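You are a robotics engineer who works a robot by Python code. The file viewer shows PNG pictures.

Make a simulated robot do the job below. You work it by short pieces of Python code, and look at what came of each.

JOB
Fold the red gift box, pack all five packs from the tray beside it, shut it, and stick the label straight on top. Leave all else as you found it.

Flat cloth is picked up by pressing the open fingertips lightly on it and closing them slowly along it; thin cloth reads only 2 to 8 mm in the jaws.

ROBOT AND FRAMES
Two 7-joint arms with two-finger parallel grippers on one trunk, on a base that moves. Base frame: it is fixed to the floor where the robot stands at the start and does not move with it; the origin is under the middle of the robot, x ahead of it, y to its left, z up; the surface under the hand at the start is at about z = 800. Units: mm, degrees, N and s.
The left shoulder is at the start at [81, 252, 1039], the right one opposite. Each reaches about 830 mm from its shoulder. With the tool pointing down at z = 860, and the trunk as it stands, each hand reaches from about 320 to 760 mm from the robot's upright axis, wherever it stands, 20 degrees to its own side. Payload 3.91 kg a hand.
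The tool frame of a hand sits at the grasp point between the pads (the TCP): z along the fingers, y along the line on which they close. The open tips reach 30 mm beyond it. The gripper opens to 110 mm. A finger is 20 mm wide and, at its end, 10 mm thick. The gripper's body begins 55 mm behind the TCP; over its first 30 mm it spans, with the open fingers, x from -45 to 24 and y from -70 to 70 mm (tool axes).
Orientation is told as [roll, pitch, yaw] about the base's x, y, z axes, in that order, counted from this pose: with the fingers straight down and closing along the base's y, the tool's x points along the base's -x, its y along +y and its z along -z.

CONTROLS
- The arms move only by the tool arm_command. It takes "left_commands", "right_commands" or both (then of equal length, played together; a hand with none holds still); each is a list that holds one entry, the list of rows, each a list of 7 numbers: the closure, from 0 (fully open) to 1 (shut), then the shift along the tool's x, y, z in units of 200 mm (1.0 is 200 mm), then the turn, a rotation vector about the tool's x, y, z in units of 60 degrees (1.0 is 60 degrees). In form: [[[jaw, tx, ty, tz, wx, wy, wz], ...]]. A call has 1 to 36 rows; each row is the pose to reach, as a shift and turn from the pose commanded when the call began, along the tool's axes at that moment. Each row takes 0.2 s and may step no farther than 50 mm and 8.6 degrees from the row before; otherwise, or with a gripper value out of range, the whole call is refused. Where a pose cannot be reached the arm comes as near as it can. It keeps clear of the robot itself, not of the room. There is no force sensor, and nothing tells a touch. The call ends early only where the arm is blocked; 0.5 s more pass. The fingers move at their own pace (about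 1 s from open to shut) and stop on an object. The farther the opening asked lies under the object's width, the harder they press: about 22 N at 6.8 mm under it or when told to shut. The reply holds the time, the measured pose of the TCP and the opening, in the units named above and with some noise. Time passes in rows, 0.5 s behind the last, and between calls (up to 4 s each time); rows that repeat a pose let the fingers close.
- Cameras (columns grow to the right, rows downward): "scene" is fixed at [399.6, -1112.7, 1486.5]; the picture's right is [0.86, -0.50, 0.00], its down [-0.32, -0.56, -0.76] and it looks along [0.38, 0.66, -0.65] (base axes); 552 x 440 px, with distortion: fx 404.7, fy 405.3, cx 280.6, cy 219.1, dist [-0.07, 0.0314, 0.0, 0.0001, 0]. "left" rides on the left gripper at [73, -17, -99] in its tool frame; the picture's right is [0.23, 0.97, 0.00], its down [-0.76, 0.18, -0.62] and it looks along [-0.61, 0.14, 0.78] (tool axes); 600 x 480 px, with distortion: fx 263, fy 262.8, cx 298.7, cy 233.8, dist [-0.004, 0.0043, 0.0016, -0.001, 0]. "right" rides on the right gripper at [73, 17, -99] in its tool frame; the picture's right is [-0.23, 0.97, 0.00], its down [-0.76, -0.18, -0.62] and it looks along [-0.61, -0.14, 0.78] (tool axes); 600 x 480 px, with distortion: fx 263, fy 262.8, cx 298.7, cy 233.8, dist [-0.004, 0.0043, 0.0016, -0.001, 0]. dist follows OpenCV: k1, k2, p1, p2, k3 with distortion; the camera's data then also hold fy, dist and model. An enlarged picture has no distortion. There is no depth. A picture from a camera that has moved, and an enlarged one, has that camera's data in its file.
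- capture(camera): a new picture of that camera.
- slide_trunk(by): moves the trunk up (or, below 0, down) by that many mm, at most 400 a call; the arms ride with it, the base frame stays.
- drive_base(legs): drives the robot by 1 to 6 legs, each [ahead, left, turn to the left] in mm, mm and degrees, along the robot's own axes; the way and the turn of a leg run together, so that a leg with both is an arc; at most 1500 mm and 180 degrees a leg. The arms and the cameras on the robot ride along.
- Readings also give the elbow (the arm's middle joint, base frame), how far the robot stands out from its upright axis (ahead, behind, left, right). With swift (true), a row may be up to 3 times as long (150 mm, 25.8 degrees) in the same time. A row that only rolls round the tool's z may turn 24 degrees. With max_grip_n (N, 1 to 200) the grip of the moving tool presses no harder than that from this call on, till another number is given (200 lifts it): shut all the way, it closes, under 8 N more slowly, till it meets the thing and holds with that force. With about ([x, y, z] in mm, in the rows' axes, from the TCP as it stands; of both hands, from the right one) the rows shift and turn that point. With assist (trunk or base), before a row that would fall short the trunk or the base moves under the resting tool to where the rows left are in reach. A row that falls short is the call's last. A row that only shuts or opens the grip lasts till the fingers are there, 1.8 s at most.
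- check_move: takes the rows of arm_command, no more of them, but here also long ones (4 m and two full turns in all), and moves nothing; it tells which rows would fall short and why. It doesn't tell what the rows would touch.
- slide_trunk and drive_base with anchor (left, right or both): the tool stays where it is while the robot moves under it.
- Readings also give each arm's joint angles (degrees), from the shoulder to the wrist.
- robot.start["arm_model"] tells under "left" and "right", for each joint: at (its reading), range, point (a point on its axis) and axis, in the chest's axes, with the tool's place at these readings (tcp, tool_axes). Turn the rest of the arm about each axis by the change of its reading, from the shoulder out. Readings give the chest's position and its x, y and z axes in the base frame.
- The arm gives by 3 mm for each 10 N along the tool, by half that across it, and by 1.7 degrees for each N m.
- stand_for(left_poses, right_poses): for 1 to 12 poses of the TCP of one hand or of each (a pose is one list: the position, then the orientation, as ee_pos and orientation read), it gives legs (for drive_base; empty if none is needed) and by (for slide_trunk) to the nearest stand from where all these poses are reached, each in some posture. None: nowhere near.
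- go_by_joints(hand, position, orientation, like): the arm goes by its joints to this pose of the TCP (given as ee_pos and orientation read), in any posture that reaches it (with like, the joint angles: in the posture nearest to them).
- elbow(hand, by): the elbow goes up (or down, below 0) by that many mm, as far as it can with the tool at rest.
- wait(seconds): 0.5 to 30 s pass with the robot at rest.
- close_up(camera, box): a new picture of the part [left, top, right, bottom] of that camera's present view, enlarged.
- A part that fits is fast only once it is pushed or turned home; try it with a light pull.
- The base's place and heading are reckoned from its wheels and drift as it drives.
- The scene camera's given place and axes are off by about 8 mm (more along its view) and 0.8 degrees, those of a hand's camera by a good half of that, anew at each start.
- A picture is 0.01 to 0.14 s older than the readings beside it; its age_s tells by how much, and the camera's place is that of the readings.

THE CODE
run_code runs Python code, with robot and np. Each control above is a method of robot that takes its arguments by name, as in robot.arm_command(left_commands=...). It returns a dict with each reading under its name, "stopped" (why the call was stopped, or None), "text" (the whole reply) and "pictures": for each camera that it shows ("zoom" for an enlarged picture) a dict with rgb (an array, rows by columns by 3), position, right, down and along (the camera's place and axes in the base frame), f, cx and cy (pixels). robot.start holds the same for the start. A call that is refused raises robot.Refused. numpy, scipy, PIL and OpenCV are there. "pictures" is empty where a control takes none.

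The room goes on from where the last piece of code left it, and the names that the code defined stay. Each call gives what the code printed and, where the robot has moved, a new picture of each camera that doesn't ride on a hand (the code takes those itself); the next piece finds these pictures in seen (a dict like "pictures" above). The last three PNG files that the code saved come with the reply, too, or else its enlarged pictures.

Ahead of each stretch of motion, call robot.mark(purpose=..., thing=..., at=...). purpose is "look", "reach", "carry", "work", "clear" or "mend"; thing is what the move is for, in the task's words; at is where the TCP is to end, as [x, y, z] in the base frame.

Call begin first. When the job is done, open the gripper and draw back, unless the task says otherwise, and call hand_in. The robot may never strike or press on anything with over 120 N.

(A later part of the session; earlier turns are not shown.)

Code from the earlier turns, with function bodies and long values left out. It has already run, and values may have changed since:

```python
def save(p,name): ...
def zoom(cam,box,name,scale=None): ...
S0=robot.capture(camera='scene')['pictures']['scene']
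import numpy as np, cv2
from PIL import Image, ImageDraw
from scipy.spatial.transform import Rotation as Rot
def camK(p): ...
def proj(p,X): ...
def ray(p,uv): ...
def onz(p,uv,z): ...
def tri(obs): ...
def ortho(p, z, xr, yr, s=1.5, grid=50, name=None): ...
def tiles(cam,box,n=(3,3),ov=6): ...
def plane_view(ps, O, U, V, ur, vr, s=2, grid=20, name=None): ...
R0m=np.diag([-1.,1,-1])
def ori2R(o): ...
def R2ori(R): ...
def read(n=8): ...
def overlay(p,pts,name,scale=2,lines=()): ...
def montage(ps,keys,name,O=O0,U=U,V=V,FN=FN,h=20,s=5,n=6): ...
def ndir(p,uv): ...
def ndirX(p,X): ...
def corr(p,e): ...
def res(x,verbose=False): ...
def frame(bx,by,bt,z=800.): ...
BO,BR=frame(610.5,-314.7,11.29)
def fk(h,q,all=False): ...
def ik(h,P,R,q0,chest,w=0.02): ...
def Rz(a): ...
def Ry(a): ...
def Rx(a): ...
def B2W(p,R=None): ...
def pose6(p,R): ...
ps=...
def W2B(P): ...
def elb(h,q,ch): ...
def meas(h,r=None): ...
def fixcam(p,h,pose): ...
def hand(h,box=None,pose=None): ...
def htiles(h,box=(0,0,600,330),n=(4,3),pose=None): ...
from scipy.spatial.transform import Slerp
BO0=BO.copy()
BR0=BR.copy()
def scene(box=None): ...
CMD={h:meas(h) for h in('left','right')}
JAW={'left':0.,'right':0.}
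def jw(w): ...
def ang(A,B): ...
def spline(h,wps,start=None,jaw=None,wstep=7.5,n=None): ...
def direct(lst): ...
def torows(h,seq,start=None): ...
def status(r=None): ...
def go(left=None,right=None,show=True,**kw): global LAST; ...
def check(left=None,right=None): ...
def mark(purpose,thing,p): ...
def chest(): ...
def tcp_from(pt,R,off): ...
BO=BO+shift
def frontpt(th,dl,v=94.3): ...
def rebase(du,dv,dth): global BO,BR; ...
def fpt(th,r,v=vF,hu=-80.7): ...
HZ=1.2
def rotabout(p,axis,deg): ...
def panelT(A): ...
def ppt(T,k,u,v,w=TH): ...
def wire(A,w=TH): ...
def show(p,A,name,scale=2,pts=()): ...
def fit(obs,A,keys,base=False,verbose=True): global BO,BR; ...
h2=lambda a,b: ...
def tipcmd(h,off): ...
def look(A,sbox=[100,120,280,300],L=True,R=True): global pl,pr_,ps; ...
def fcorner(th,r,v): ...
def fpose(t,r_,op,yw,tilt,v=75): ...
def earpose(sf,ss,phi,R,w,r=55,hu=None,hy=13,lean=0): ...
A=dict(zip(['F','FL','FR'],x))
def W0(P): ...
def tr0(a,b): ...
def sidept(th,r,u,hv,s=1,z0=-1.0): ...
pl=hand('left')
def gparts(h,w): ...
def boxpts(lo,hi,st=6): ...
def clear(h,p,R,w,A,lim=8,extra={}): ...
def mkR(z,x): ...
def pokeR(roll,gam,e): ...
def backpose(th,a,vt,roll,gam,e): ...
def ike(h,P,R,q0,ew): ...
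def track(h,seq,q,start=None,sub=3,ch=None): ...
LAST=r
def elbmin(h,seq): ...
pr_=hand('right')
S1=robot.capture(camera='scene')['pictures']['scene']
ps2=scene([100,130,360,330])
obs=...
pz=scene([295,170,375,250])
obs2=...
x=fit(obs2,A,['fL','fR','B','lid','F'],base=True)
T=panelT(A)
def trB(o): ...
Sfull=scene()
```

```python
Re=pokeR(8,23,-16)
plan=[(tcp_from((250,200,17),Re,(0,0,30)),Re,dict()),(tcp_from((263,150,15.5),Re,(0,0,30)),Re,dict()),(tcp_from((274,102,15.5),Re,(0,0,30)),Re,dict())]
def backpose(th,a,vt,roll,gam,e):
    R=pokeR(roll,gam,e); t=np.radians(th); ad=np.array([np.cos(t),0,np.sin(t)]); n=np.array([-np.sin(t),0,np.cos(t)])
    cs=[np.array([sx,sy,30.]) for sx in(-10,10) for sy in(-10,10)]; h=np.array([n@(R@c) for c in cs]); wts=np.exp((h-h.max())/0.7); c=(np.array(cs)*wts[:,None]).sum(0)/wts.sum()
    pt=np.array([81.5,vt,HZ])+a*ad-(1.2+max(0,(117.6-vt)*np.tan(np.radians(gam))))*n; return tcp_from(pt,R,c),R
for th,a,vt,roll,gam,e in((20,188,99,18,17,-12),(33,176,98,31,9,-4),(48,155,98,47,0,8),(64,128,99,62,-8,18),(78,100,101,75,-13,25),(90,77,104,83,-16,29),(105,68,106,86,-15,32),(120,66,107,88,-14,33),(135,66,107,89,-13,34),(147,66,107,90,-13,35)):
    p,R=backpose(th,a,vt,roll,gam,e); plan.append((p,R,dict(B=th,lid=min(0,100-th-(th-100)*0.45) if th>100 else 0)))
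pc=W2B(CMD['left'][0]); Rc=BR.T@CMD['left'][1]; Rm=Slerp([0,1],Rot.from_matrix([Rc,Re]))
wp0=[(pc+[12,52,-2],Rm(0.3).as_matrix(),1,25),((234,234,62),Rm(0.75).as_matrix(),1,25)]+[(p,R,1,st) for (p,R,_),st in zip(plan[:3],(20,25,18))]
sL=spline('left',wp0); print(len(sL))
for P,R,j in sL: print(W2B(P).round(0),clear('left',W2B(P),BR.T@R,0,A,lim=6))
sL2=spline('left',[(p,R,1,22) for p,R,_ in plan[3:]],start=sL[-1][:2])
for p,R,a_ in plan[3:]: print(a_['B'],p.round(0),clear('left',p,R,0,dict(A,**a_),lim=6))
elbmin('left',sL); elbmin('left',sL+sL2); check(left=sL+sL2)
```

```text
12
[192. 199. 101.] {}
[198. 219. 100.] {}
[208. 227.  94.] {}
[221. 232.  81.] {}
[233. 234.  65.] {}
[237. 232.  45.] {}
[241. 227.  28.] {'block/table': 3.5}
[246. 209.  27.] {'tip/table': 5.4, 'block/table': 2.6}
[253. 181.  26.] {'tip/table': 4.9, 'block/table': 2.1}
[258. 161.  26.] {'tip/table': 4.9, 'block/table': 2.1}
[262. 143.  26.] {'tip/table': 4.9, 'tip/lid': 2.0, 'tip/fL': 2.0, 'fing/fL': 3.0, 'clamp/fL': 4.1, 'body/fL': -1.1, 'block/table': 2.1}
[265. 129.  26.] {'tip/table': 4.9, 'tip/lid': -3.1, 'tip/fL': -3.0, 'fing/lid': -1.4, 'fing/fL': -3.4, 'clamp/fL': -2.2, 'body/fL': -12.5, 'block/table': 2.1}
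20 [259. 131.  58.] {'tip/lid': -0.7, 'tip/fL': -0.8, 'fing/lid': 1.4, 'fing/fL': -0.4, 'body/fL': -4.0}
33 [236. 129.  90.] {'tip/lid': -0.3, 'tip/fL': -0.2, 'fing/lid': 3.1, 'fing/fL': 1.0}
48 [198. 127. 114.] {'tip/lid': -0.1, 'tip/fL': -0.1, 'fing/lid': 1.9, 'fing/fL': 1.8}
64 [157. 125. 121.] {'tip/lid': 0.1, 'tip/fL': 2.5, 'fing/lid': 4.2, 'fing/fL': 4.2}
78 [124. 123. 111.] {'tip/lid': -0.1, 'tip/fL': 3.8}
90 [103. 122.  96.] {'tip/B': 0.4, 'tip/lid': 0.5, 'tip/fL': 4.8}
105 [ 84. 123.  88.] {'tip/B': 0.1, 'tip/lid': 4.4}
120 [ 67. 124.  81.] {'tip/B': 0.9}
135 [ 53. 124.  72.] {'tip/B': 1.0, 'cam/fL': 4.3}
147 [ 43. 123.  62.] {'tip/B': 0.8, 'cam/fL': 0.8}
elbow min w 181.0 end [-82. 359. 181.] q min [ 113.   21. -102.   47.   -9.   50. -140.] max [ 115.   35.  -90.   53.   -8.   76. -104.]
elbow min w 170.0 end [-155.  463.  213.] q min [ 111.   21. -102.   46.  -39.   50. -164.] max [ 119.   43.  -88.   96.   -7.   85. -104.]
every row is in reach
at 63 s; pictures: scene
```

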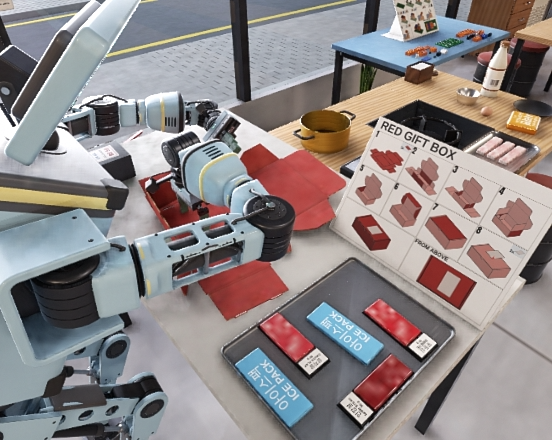

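```python
best=[]
for u in (262,272,282):
  for gam in (14,17,20):
    for e in (-4,-9):
      R=pokeR(9,gam,e)
      for vt in (109,):
        p=tcp_from((u,vt,0),R,(0,0,30)); low=min((p+R@np.array(b).mean(1))[2]-np.abs(R[2])@((np.array(b)[:,1]-np.array(b)[:,0])/2) for nm,*b in gparts('left',0))
        p[2]+=4-low; c=clear('left',p,R,0,A,lim=12); c={k:v for k,v in c.items() if 'table' not in k}
        q,e1,e2=ike('left',*B2W(p,R),np.array(LAST['left_joint angles']),185)
        print(u,gam,e,'tipw',(p+R@[0,0,30])[2].round(1),'wrist w',(p-190*R[:,2])[2].round(0),'j4',q[3].round(0),round(e1,1),min(c.values()),min(c,key=c.get))
```

```text
262 14 -4 tipw 30.3 wrist w 81.0 j4 11.0 1.7 -6.6 fing/fL
262 14 -9 tipw 31.5 wrist w 79.0 j4 34.0 0.0 -8.0 fing/fL
262 17 -4 tipw 25.3 wrist w 87.0 j4 14.0 0.2 -6.0 tip/lid
262 17 -9 tipw 26.6 wrist w 85.0 j4 37.0 0.0 -6.2 fing/fL
262 20 -4 tipw 20.2 wrist w 92.0 j4 22.0 0.0 -5.0 tip/fL
262 20 -9 tipw 21.5 wrist w 91.0 j4 39.0 0.0 -6.0 tip/fL
272 14 -4 tipw 30.3 wrist w 81.0 j4 11.0 6.0 -6.1 tip/lid
272 14 -9 tipw 31.5 wrist w 79.0 j4 24.0 0.0 -6.3 fing/fL
272 17 -4 tipw 25.3 wrist w 87.0 j4 11.0 4.5 -6.0 tip/lid
272 17 -9 tipw 26.6 wrist w 85.0 j4 28.0 0.0 -6.1 tip/fL
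272 20 -4 tipw 20.2 wrist w 92.0 j4 11.0 3.0 -3.4 tip/fL
272 20 -9 tipw 21.5 wrist w 91.0 j4 31.0 0.0 -4.7 tip/lid
282 14 -4 tipw 30.3 wrist w 81.0 j4 11.0 10.3 -5.9 tip/lid
282 14 -9 tipw 31.5 wrist w 79.0 j4 11.0 2.5 -6.1 tip/fL
282 17 -4 tipw 25.3 wrist w 87.0 j4 11.0 8.8 -5.7 tip/lid
282 17 -9 tipw 26.6 wrist w 85.0 j4 11.0 1.0 -6.0 tip/lid
282 20 -4 tipw 20.2 wrist w 92.0 j4 11.0 7.4 -1.8 tip/lid
282 20 -9 tipw 21.5 wrist w 91.0 j4 17.0 0.1 -4.9 body/fL
at 63 s; pictures: none, as the robot has not moved
```

```python
Re=pokeR(8,23,-14)
def flappose(th,a,v,n_,roll,gam,e):
    R=pokeR(roll,gam,e); t=np.radians(th); ad=np.array([np.cos(t),0,np.sin(t)]); n=np.array([-np.sin(t),0,np.cos(t)])
    return tcp_from(np.array([81.5,v,HZ])+a*ad+n_*n,R,(10,0,30)),R
pc=W2B(CMD['left'][0]); Rc=BR.T@CMD['left'][1]; Rm=Slerp([0,1],Rot.from_matrix([Rc,Re]))
wp0=[(pc+[10,52,-2],Rm(0.3).as_matrix(),1,25),((222,234,62),Rm(0.75).as_matrix(),1,25),(tcp_from((234,198,20),Re,(0,0,30)),Re,1,20),(tcp_from((243,141,19),Re,(0,0,30)),Re,1,25)]
sL=spline('left',wp0)
ph1=[flappose(*a) for a in((13,165,136,11,12,21,-12),(24,165,136,12,23,16,-8),(38,164,135.5,13,37,9,-2),(52,163,135,14,51,3,5),(65,162,135,14,64,-2,10))]
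sL1=spline('left',[(p,R,1,26) for p,R in ph1],start=sL[-1][:2])
for P,R,j in sL[-5:]: print(W2B(P).round(0),clear('left',W2B(P),BR.T@R,0,A,lim=6))
for (p,R),th in zip(ph1,(13,24,38,52,65)): print(p.round(0),clear('left',p,R,0,dict(A,B=th,lid=0,fL=35),lim=6))
pr=W2B(CMD['right'][0]); Rr=BR.T@CMD['right'][1]
sR=spline('right',[((pr[0],pr[1],38),Rr,0,10),((-20,16,44),R0m,0,16),((-30,8,36),R0m,0,12),((-30,8,22),R0m,0,6)])
print(len(sL),len(sR),len(sL1)); elbmin('left',sL+sL1); check(left=sL+sL1,right=sR)
```

```text
[222. 234.  62.] {}
[224. 230.  40.] {}
[227. 221.  30.] {}
[230. 200.  30.] {}
[235. 168.  30.] {}
[233. 167.  49.] {'tip/fL': -0.9, 'fing/fL': 4.2}
[224. 167.  76.] {'tip/fL': -0.4}
[205. 167. 108.] {'tip/fL': -0.9}
[179. 165. 135.] {'tip/fL': -1.6}
[149. 164. 154.] {'tip/fL': -1.6}
9 7 9
elbow min w 179.0 end [-127.  432.  197.] q min [ 112.   30. -103.   51.  -14.   51. -154.] max [ 116.   36.  -84.   67.   -8.   76. -105.]
every row is in reach
at 63 s; pictures: scene
```

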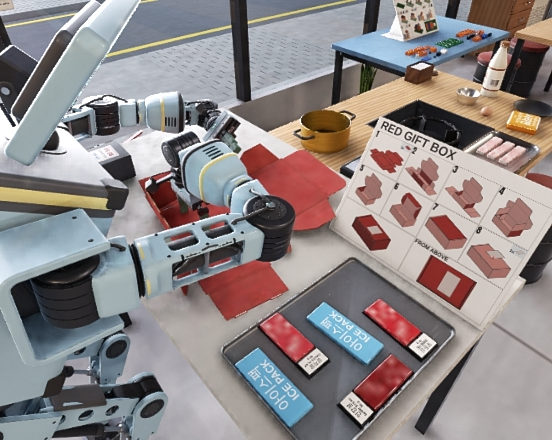

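```python
mark('mend','lid of the red gift box',W2B(sL1[-1][0]))
go(left=sL+sL1,right=sR)
A.update(B=56,lid=18,fL=40,fR=0); look(A,sbox=[110,60,370,300],R=False)
```

```text
["left joints allow a turn about the tool's z of: [30.0, -350.0]", "right joints allow a turn about the tool's z of: [70.0, -280.0]"]
left at [148.8 164.5 154.2] err [-0.7  0.3  0.5] rot [-0.  -0.1 -0.3] w 0.0 q [ 115.   37.  -85.   67.  -14.   75. -154.] elb [-125.  435.  197.]
right at [-29.3   8.7  33.4] err [ 0.7  0.7 11.4] rot [ 0.1 -0.1  0.4] w 108.2 q [115.  16. -83. 115.  84. -97. 107.] elb [  32. -290.  187.]
t 66.9 stopped None chest [257.9, -383.0, 1047.2]
at 67 s; pictures: scene, a.png, b.png
```

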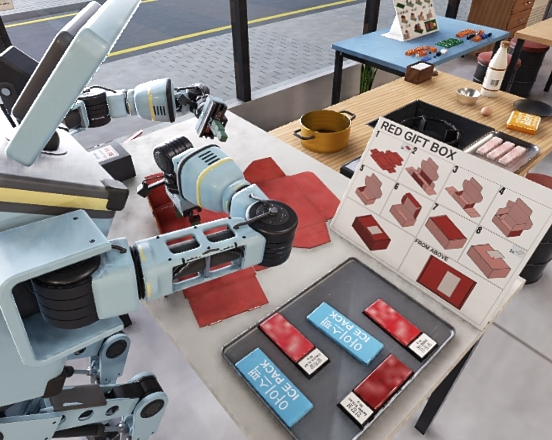

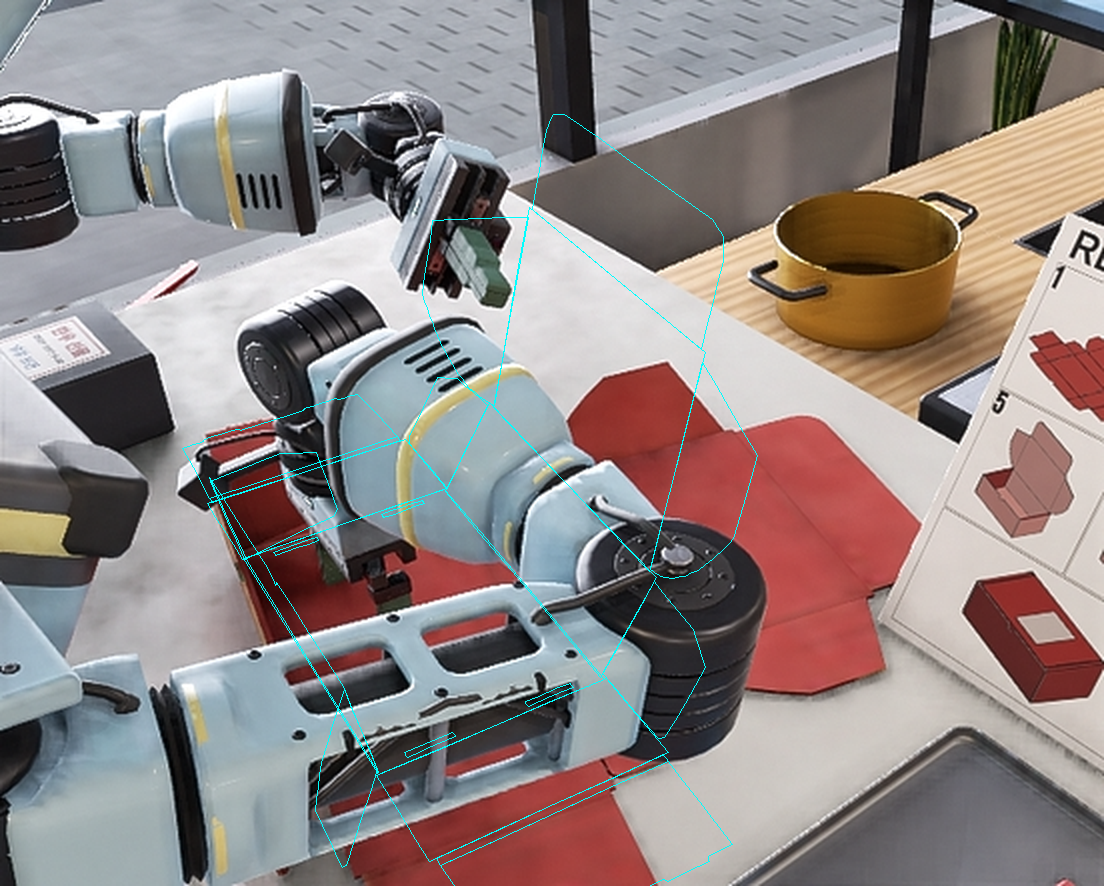

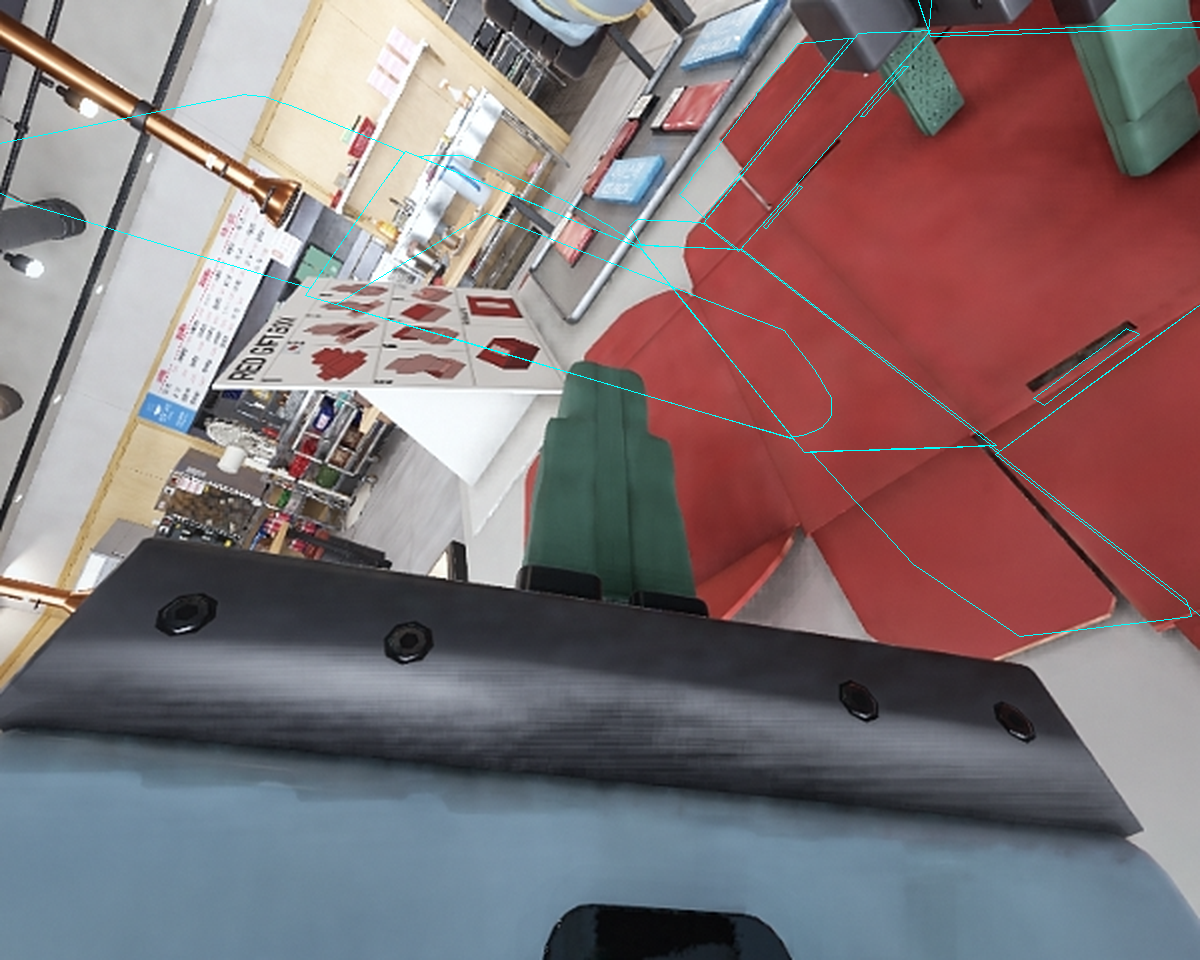

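```python
pr_=hand('right'); ps2=scene([100,130,360,340]); Image.fromarray(pr_['rgb']).resize((1200,960)).save('a.png'); Image.fromarray(ps2['rgb']).resize((1104,886)).save('b.png')
obs=[(ps,h2(667,363),'fL',290.6,189),(ps,h2(606,378),'fL',233,189),(ps,h2(886,671),'fR',290.6,-189),(ps,h2(809,692),'fR',233,-189),(ps,h2(872,594),'lid',323,-117.6),(ps,h2(735,428),'lid',323,117.6),
 (pl,h2(1027,386),'base',60.2,119.6),(pl,h2(1138,327),'base',26.3,124.2),(pl,h2(1113,599),'BL',85,198),(pl,h2(810,533),'B',163,125.6),(pl,h2(722,145),'iR',76,-295.7)]
A.update(B=3,lid=0,fL=35,fR=0)
x=fit(obs,A,['fL','fR','B','lid'],base=True); rebase(*x[4:]); A.update(zip(['fL','fR','B','lid'],x)); print(W0(BO),np.degrees(np.arctan2(BR[1,0],BR[0,0])))
show(ps2,A,'c.png'); print('R',W2B(meas('right')[0]))
T=panelT(A); print([W0(ppt(T,'fR',u,v)).round(0) for u,v in((233,-189),(290.6,-189))],W0(ppt(T,'tuck',393,-107)).round(0))
```

```text
{'fL': np.float64(34.3), 'fR': np.float64(0.4), 'B': np.float64(0.8), 'lid': np.float64(-0.9)} base [-17.01   2.79  -7.57] res mm [ 0.4 -0.5 -2.2 -0.2 -1.8 -1.3 -0.5  1.2  0.4  0.7 -2.5  0.7 -0.9  0.5 -0.4  1.5  0.3 -1.3 -2.2  2.3 -3.9 -3.5]
[-20.98 -10.81   0.  ] -5.187356099804735
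R [-12.94   4.2   33.4 ]
[array([ 149., -258.,    4.]), array([ 204., -274.,    4.])] [ 326. -225.    3.]
at 67 s; pictures: a.png, b.png, c.png
```

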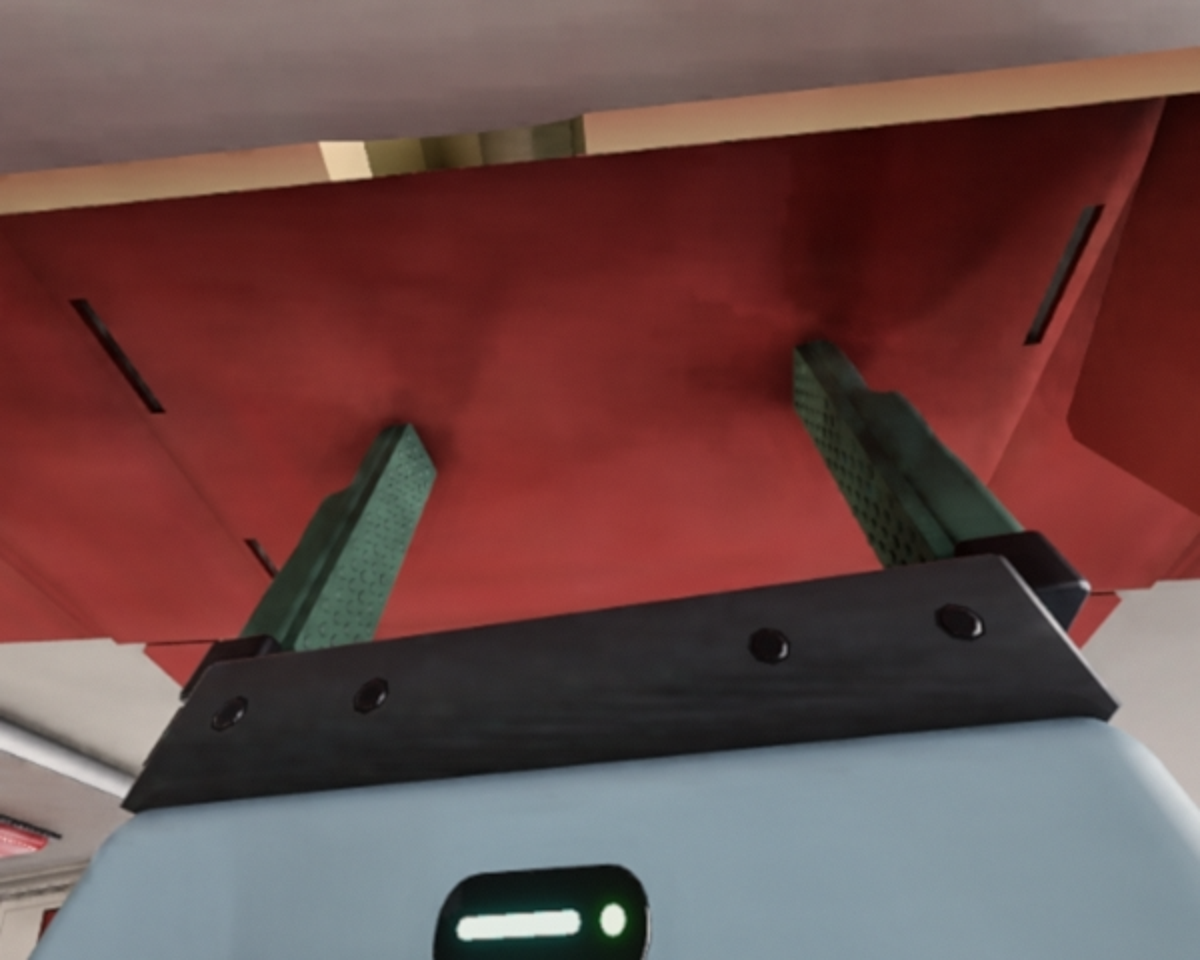

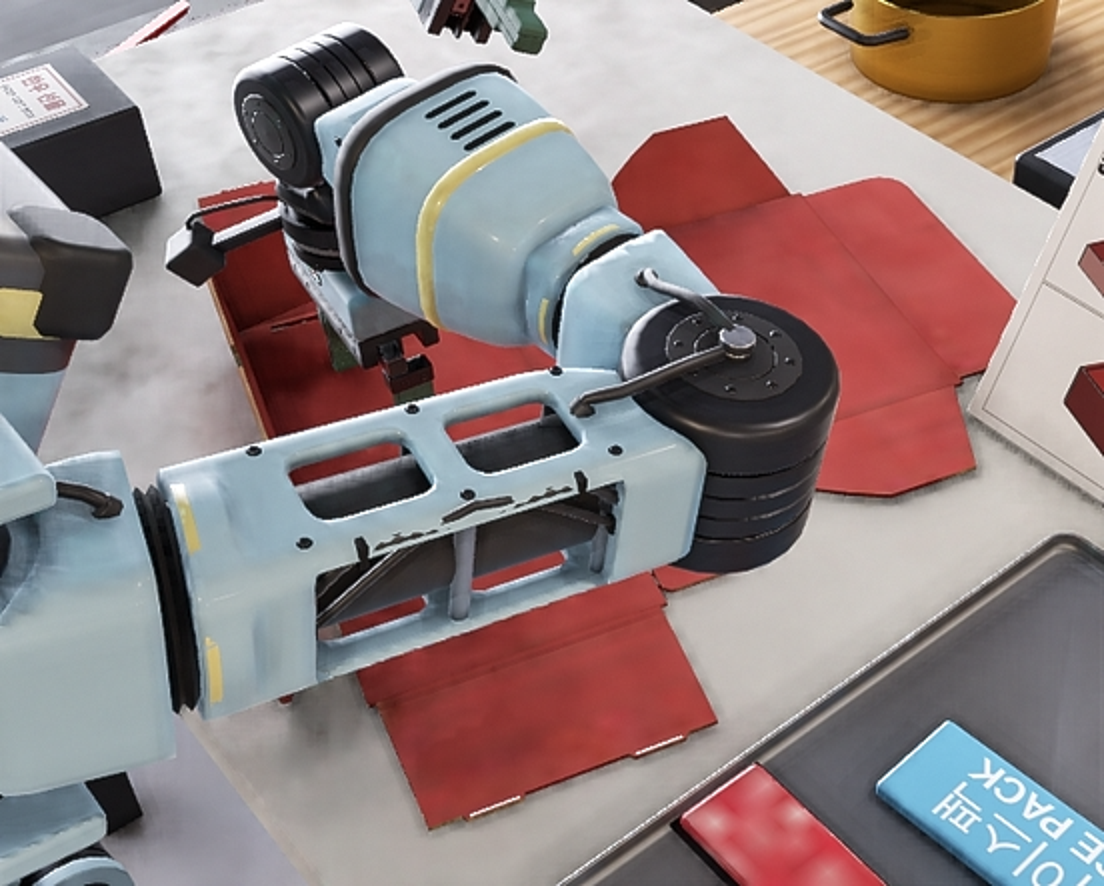

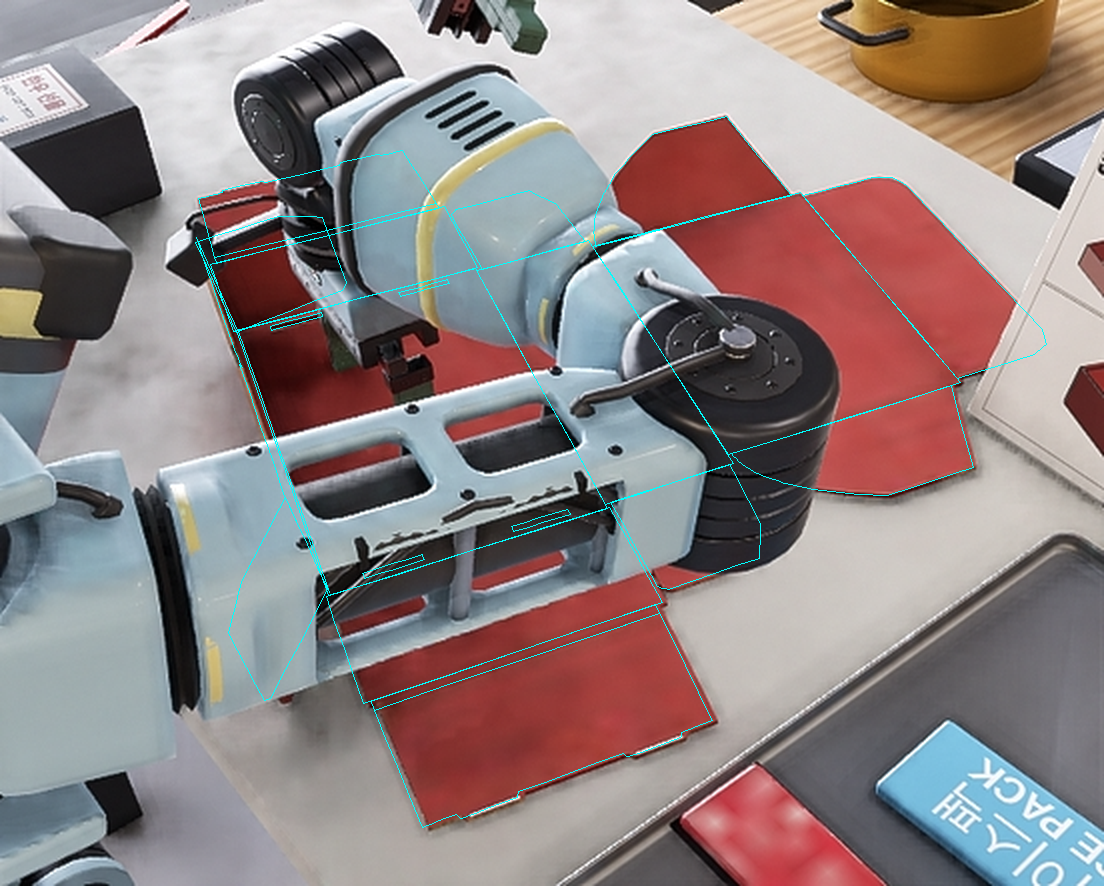

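```python
def carry_seq(h,BOt,BRt,n,dz=0):
    P0,R0_=CMD[h]; Pl=BR.T@(P0-BO); Rl=BR.T@R0_; out=[]; sl=Slerp([0,1],Rot.from_matrix([BR,BRt]))
    for t in np.arange(1,n+1)/n:
        s=t*t*(3-2*t); Rb=sl(s).as_matrix(); out.append((BO+(BOt-BO)*s+Rb@Pl+[0,0,dz*min(1,3*t)],Rb@Rl,JAW[h]))
    return out
BOt=BO0+BR0@np.array([-12,14,0.]); BRt=BR0@Rz(1.5)
sR=carry_seq('right',BOt,BRt,8,dz=5); check(right=sR)
robot.mark(purpose='mend',thing='red gift box',at=[float(a) for a in sR[-1][0]])
go(right=sR); BOp,BRp=BO.copy(),BR.copy(); BO,BR=BOt.copy(),BRt.copy()
look(A,sbox=[100,130,360,340])
```

```text
every row is in reach
["right joints allow a turn about the tool's z of: [80.0, -260.0]"]
left at [143.3 182.  152.8] err [-0.4  0.  -0.9] rot [-0.1 -0.  -0.2] w 0.0 q [ 115.   36.  -85.   67.  -14.   75. -154.] elb [-168.  412.  196.]
right at [-12.5  27.2  37.7] err [-0.1  1.8 10.7] rot [0.  0.  0.4] w 108.3 q [116.  12. -84. 111.  84. -97.  88.] elb [  86. -263.  195.]
t 68.9 stopped None chest [258.0, -383.0, 1047.7]
at 69 s; pictures: scene, a.png, b.png, c.png
```

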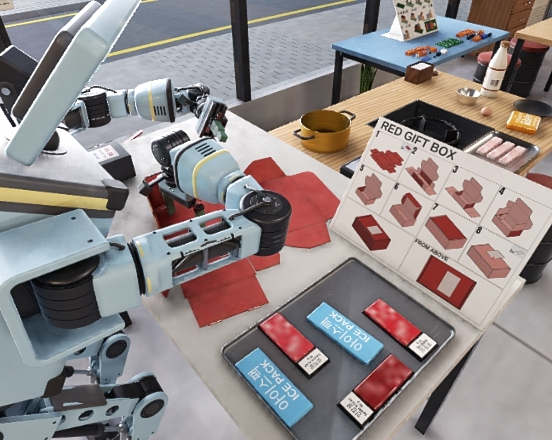

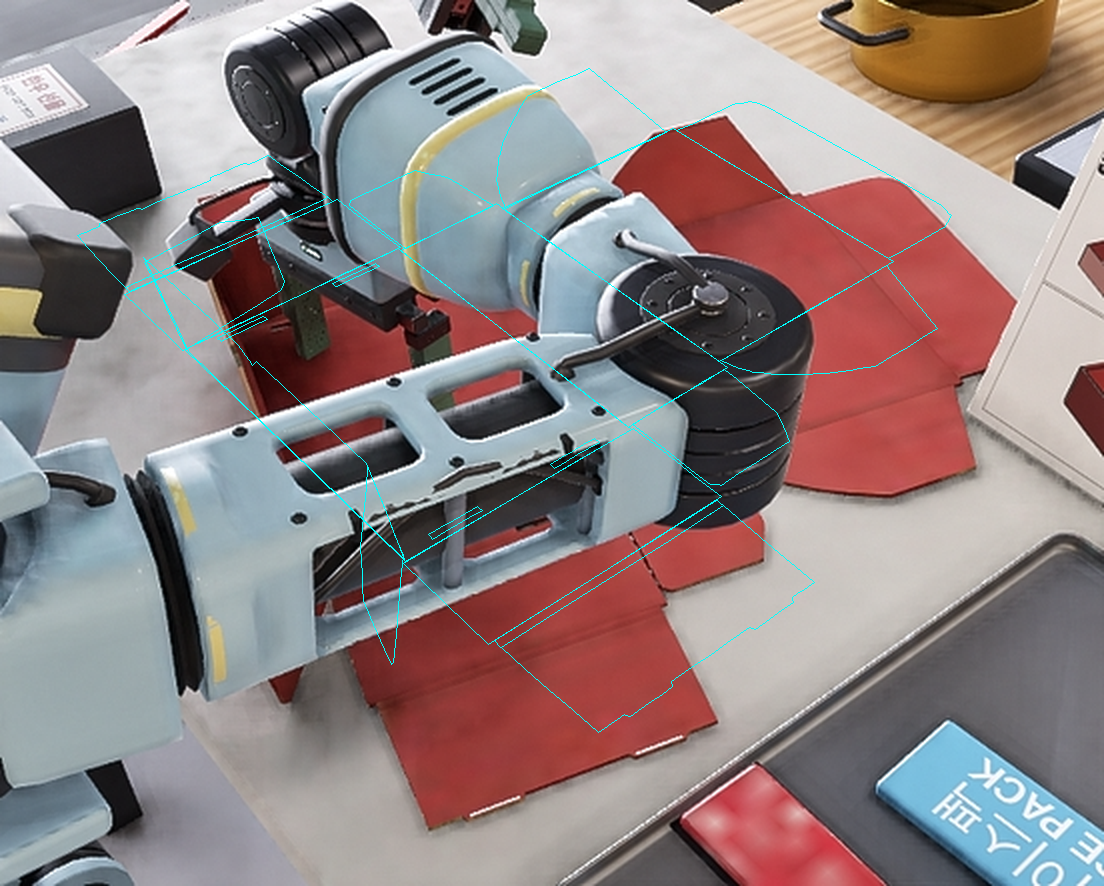

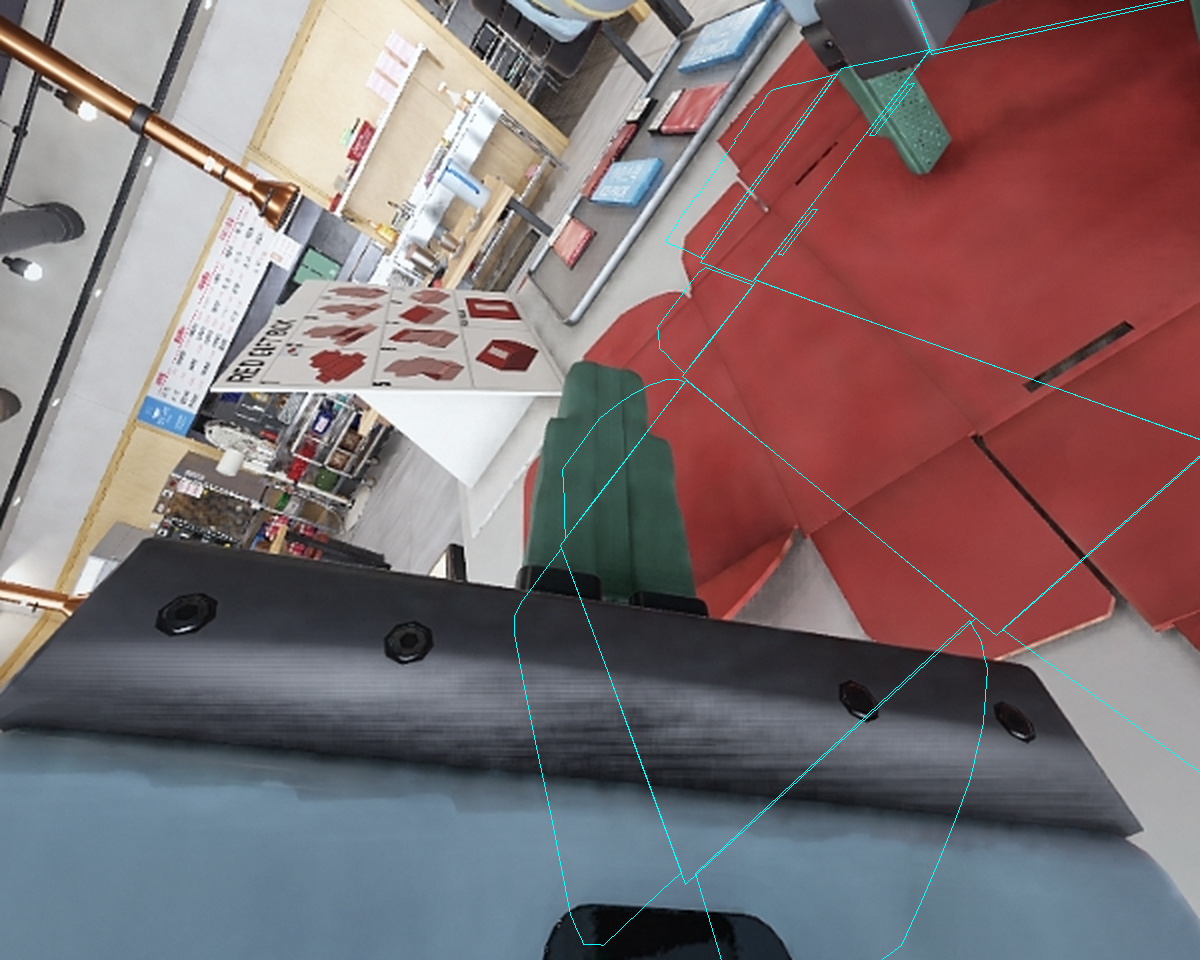

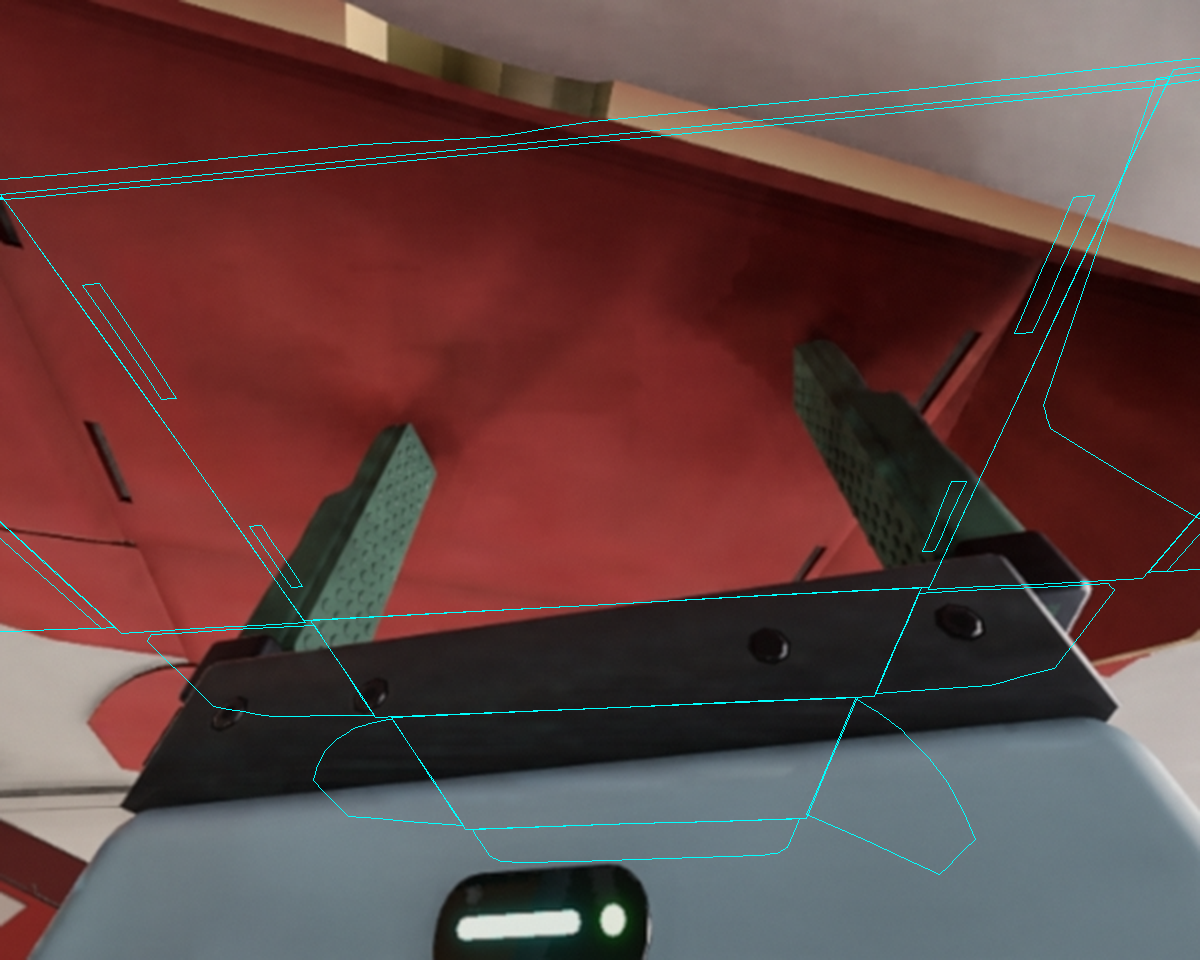

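```python
BO,BR=BOp.copy(),BRp.copy()
CMD['right']=(meas('right')[0],CMD['right'][1])
_go=go
def go(left=None,right=None,show=True,**kw):
    r=_go(left,right,show,**kw)
    if r['stopped']:
        for h in CMD: CMD[h]=meas(h)
        print('both aims reset to the measured poses')
    return r
print(W2B(CMD['right'][0]))
sR=spline('right',[((-29,33,39),R0m,0,12),((-30,34,25),R0m,0,6)])
mark('mend','base of the red gift box',(-30,34,25))
go(right=sR)
BOt=BO0+BR0@np.array([-12,14,0.]); BRt=BR0@Rz(1.5)
sR=carry_seq('right',BOt,BRt,8)
robot.mark(purpose='mend',thing='red gift box',at=[float(a) for a in sR[-1][0]])
go(right=sR); BO,BR=BOt.copy(),BRt.copy()
look(A,sbox=[100,130,360,340],L=False)
```

```text
[-12.52  27.23  37.7 ]
["right joints allow a turn about the tool's z of: [60.0, -290.0]"]
left at [143.3 181.8 153.6] err [-0.4 -0.2 -0.1] rot [-0.1 -0.  -0.2] w 0.0 q [ 115.   36.  -85.   67.  -14.   75. -154.] elb [-168.  412.  196.]
right at [-29.6  33.9  32.5] err [ 0.4 -0.1  7.5] rot [ 0.  -0.3  0.3] w 107.5 q [114.  10. -84. 111.  83. -98. 117.] elb [  79. -249.  184.]
t 70.5 stopped None chest [256.5, -383.8, 1047.8]
["right joints allow a turn about the tool's z of: [70.0, -270.0]"]
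left at [143.4 181.8 153.7] err [-0.3 -0.2 -0. ] rot [-0.1 -0.  -0.2] w 0.0 q [ 115.   36.  -85.   67.  -14.   75. -154.] elb [-165.  411.  197.]
right at [-37.3  48.4  34.1] err [ 0.1 -1.   9.1] rot [ 0.1 -0.3 -1. ] w 107.6 q [116.   7. -85. 109.  83. -97. 101.] elb [  78. -235.  190.]
t 72.5 stopped None chest [258.4, -384.2, 1047.4]
at 73 s; pictures: scene, a.png, c.png
```

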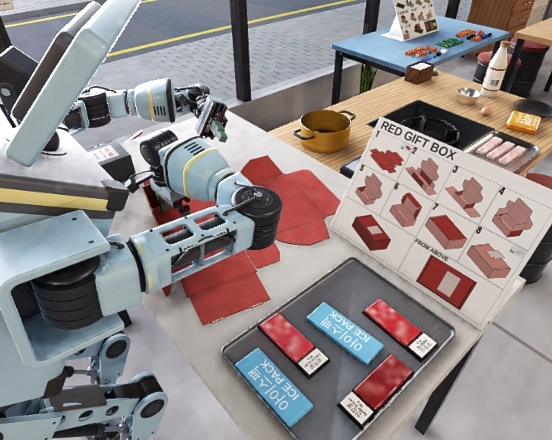

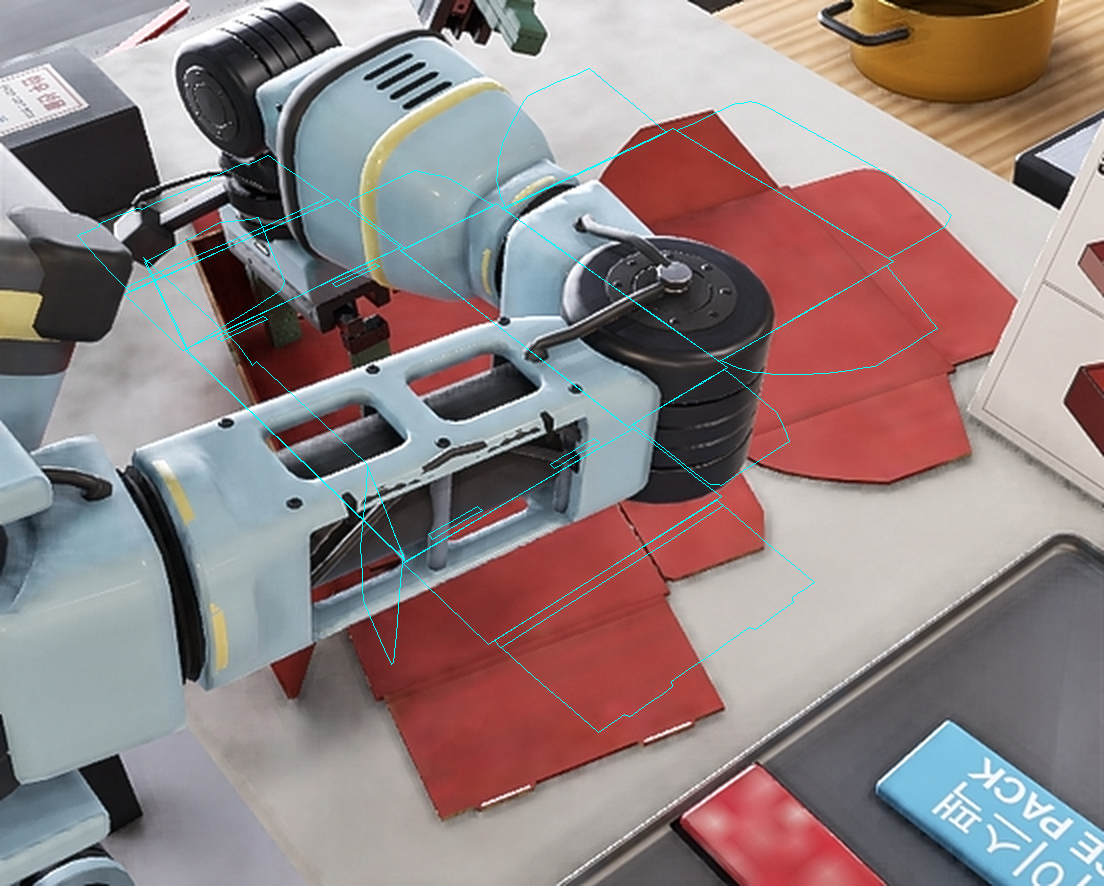

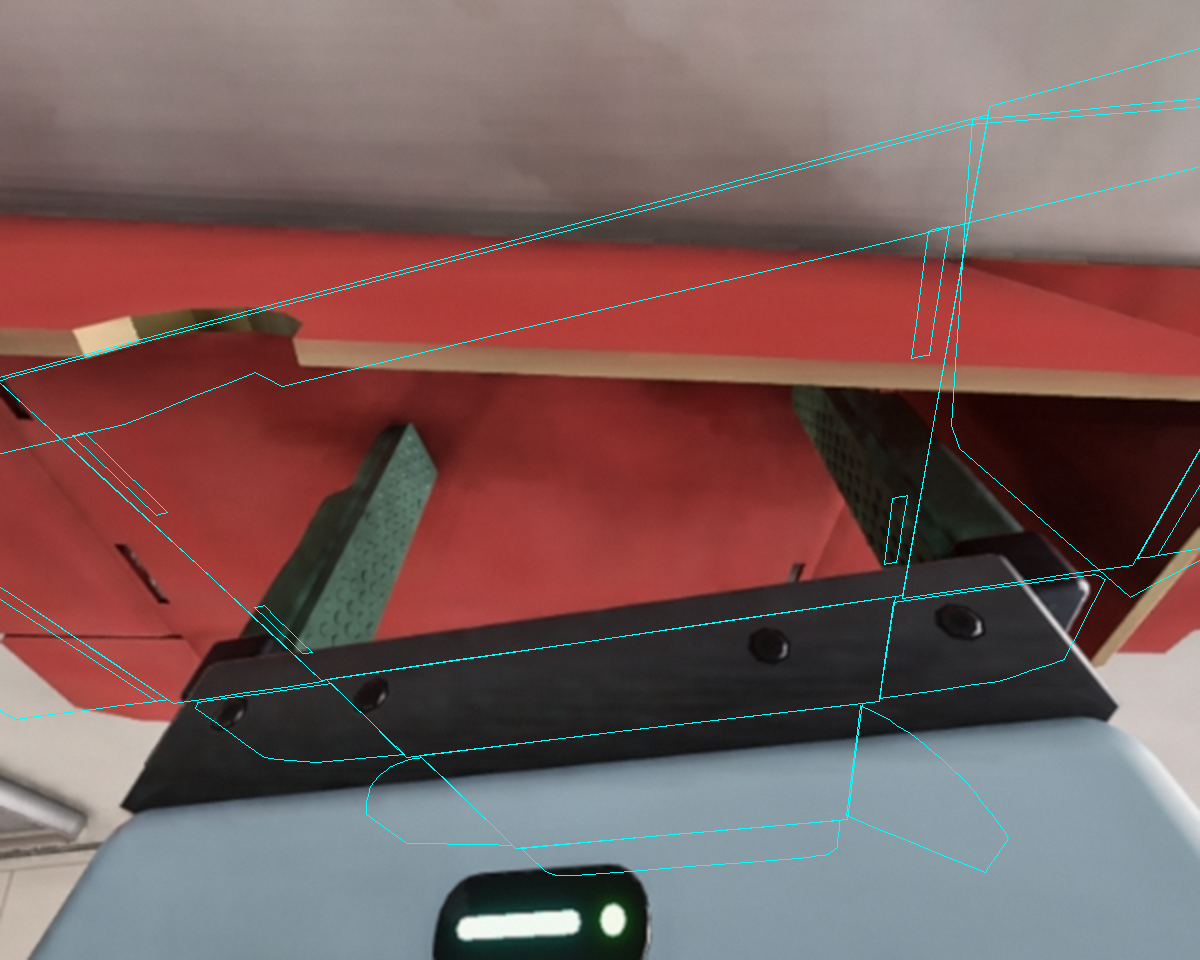

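```python
BO,BR=BOp.copy(),BRp.copy(); pl=hand('left')
obs=[(ps,h2(714,110),'fL',290.6,189),(ps,h2(639,128),'fL',233,189),(ps,h2(971,455),'fR',290.6,-189),(ps,h2(889,482),'fR',233,-189),(ps,h2(955,370),'lid',323,-117.6),(ps,h2(724,709),'iR',76,-295.7),(ps,h2(441,818),'iR',-76,-295.7),
 (pr_,h2(129,545),'base',26.3,-119.6),(pr_,h2(169,602),'base',60.2,-119.6),(pr_,h2(299,366),'F',-162.6,10.5)]
A.update(B=0,lid=0,fL=34,fR=0)
x=fit(obs,A,['fL','F'],base=True); rebase(*x[2:]); A.update(zip(['fL','F'],x)); print(W0(BO),np.degrees(np.arctan2(BR[1,0],BR[0,0]))); print('R',W2B(meas('right')[0]))
show(pl,A,'a.png')
def pinchpose(th,u,d,phi,e,s=1,lidang=0):
    T=panelT(dict(B=th,lid=lidang,fL=phi,fR=phi))['fL' if s>0 else 'fR']; Rf=T[:3,:3]; e=np.radians(e)
    z=Rf@np.array([-np.sin(e),-s*np.cos(e),0]); x=Rf@np.array([-np.cos(e),s*np.sin(e),0]); R=mkR(z,x)
    return tcp_from((T@[u,s*(117.6+d),HZ,1])[:3],R,(0,0,30)),R
for u in (225,240):
    for e in (-5,-12,-20):
        p,R=pinchpose(0,u,42,37,e); q,e1,e2=ike('left',*B2W(p,R),np.array(LAST['left_joint angles']),210)
        print(u,e,q.round(0),round(e1,1),clear('left',p,R,20,A,lim=9))
```

```text
{'fL': np.float64(36.9), 'F': np.float64(83.3)} base [-0.23  2.66  1.83] res mm [-0.6 -0.2  1.3  0.5  0.1 -0.7 -0.8  1.   0.1  0.1  0.3 -0.8 -0.3  0.9 -0.4 -0.8  1.6  0.3 -0.8  0.2]
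[-20.44  -8.19   0.  ] -3.3603677811858246
R [-35.62  46.87  34.1 ]
225 -5 [ 104.   19.  -56.   47.  -71.   84. -171.] 0.2 {'tip/fL': 8.6, 'fing/fL': 8.6}
225 -12 [ 111.   28.  -80.   60.  -51.   64. -171.] 0.1 {'tip/fL': 8.6, 'fing/fL': 8.6}
225 -20 [ 117.   34.  -93.   71.  -43.   47. -171.] 0.0 {'tip/table': 8.4, 'tip/fL': 8.6, 'fing/fL': 8.8}
240 -5 [ 101.   12.  -37.   42.  -89.   91. -171.] 2.9 {'tip/fL': 8.7, 'fing/fL': 8.6}
240 -12 [ 108.   24.  -71.   53.  -59.   69. -171.] 0.1 {'tip/fL': 8.6, 'fing/fL': 8.6}
240 -20 [ 114.   31.  -89.   66.  -46.   51. -171.] 0.0 {'tip/table': 8.4, 'tip/fL': 8.6, 'fing/fL': 8.6}
at 73 s; pictures: a.png
```

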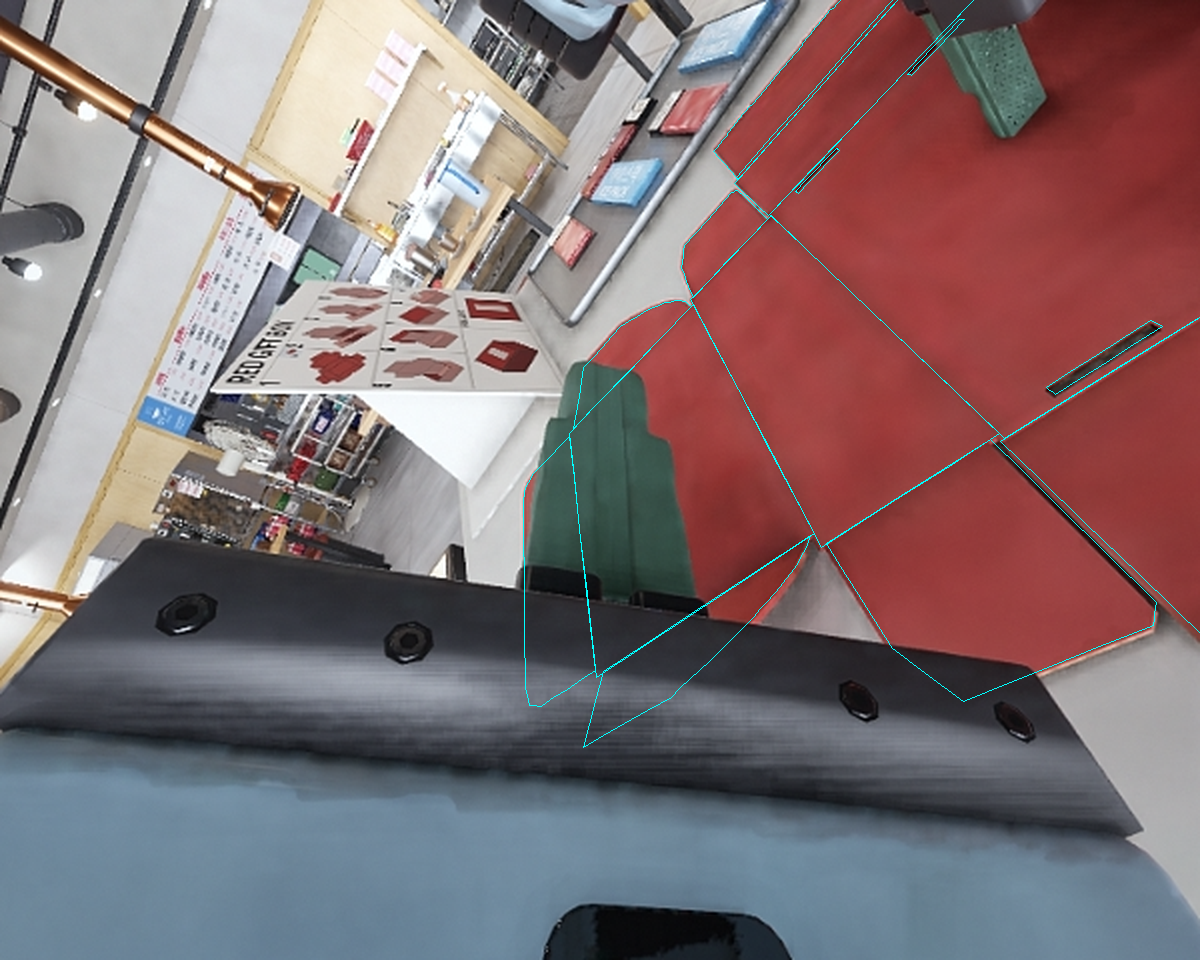

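```python
A.update(fL=36)
p,Rp=pinchpose(0,236,42,37,-18)
pc=W2B(CMD['left'][0]); Rc=BR.T@CMD['left'][1]; Rm=Slerp([0,1],Rot.from_matrix([Rc,Rp])); print(ang(Rc,Rp))
sL=spline('left',[((185,205,112),Rm(0.65).as_matrix(),jw(20),30),(p-44*Rp[:,2],Rp,jw(22),22)])
sL2=spline('left',[(p,Rp,jw(22),14)],start=sL[-1][:2],jaw=jw(22))
for P,R,j in sL+sL2: print(W2B(P).round(0),clear('left',W2B(P),BR.T@R,110*(1-j),A,lim=7))
elbmin('left',sL+sL2); check(left=sL+sL2)
```

```text
45.7041829668706
[156. 185. 147.] {}
[164. 194. 139.] {}
[172. 200. 128.] {}
[181. 204. 117.] {}
[191. 206. 104.] {}
[202. 207.  87.] {}
[213. 207.  69.] {}
[217. 199.  63.] {}
[220. 191.  56.] {}
[223. 182.  50.] {}
[227. 174.  44.] {}
elbow min w 191.0 end [-130.  389.  191.] q min [ 115.   31.  -91.   64.  -44.   53. -172.] max [ 119.   37.  -86.   67.  -18.   74. -157.]
every row is in reach
at 73 s; pictures: scene
```

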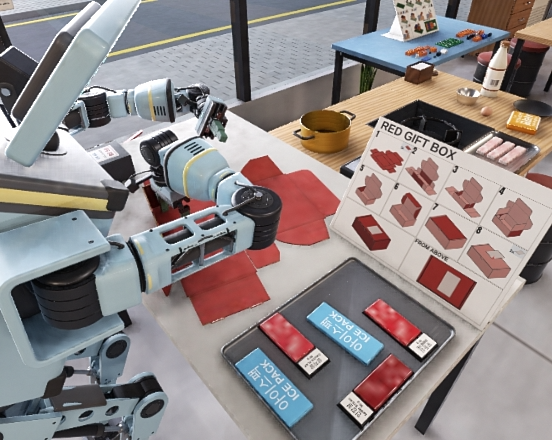

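```python
mark('mend','left lid flap of the red gift box',W2B(sL2[-1][0]))
go(left=sL+sL2)
pl=hand('left'); show(pl,A,'a.png')
```

```text
["left joints allow a turn about the tool's z of: [0.0, -360.0]"]
left at [224.3 174.1  44. ] err [-2.5  0.2  0.4] rot [-0.  -0.1 -0.2] w 21.9 q [ 113.   31.  -87.   65.  -47.   54. -172.] elb [-130.  390.  188.]
right at [-35.7  46.9  34.1] err [-0.  -1.   9.1] rot [ 0.1 -0.4 -0.9] w 107.6 q [115.   7. -85. 109.  83. -96. 101.] elb [  72. -243.  190.]
t 75.1 stopped None chest [257.9, -385.3, 1050.8]
at 75 s; pictures: scene, a.png
```

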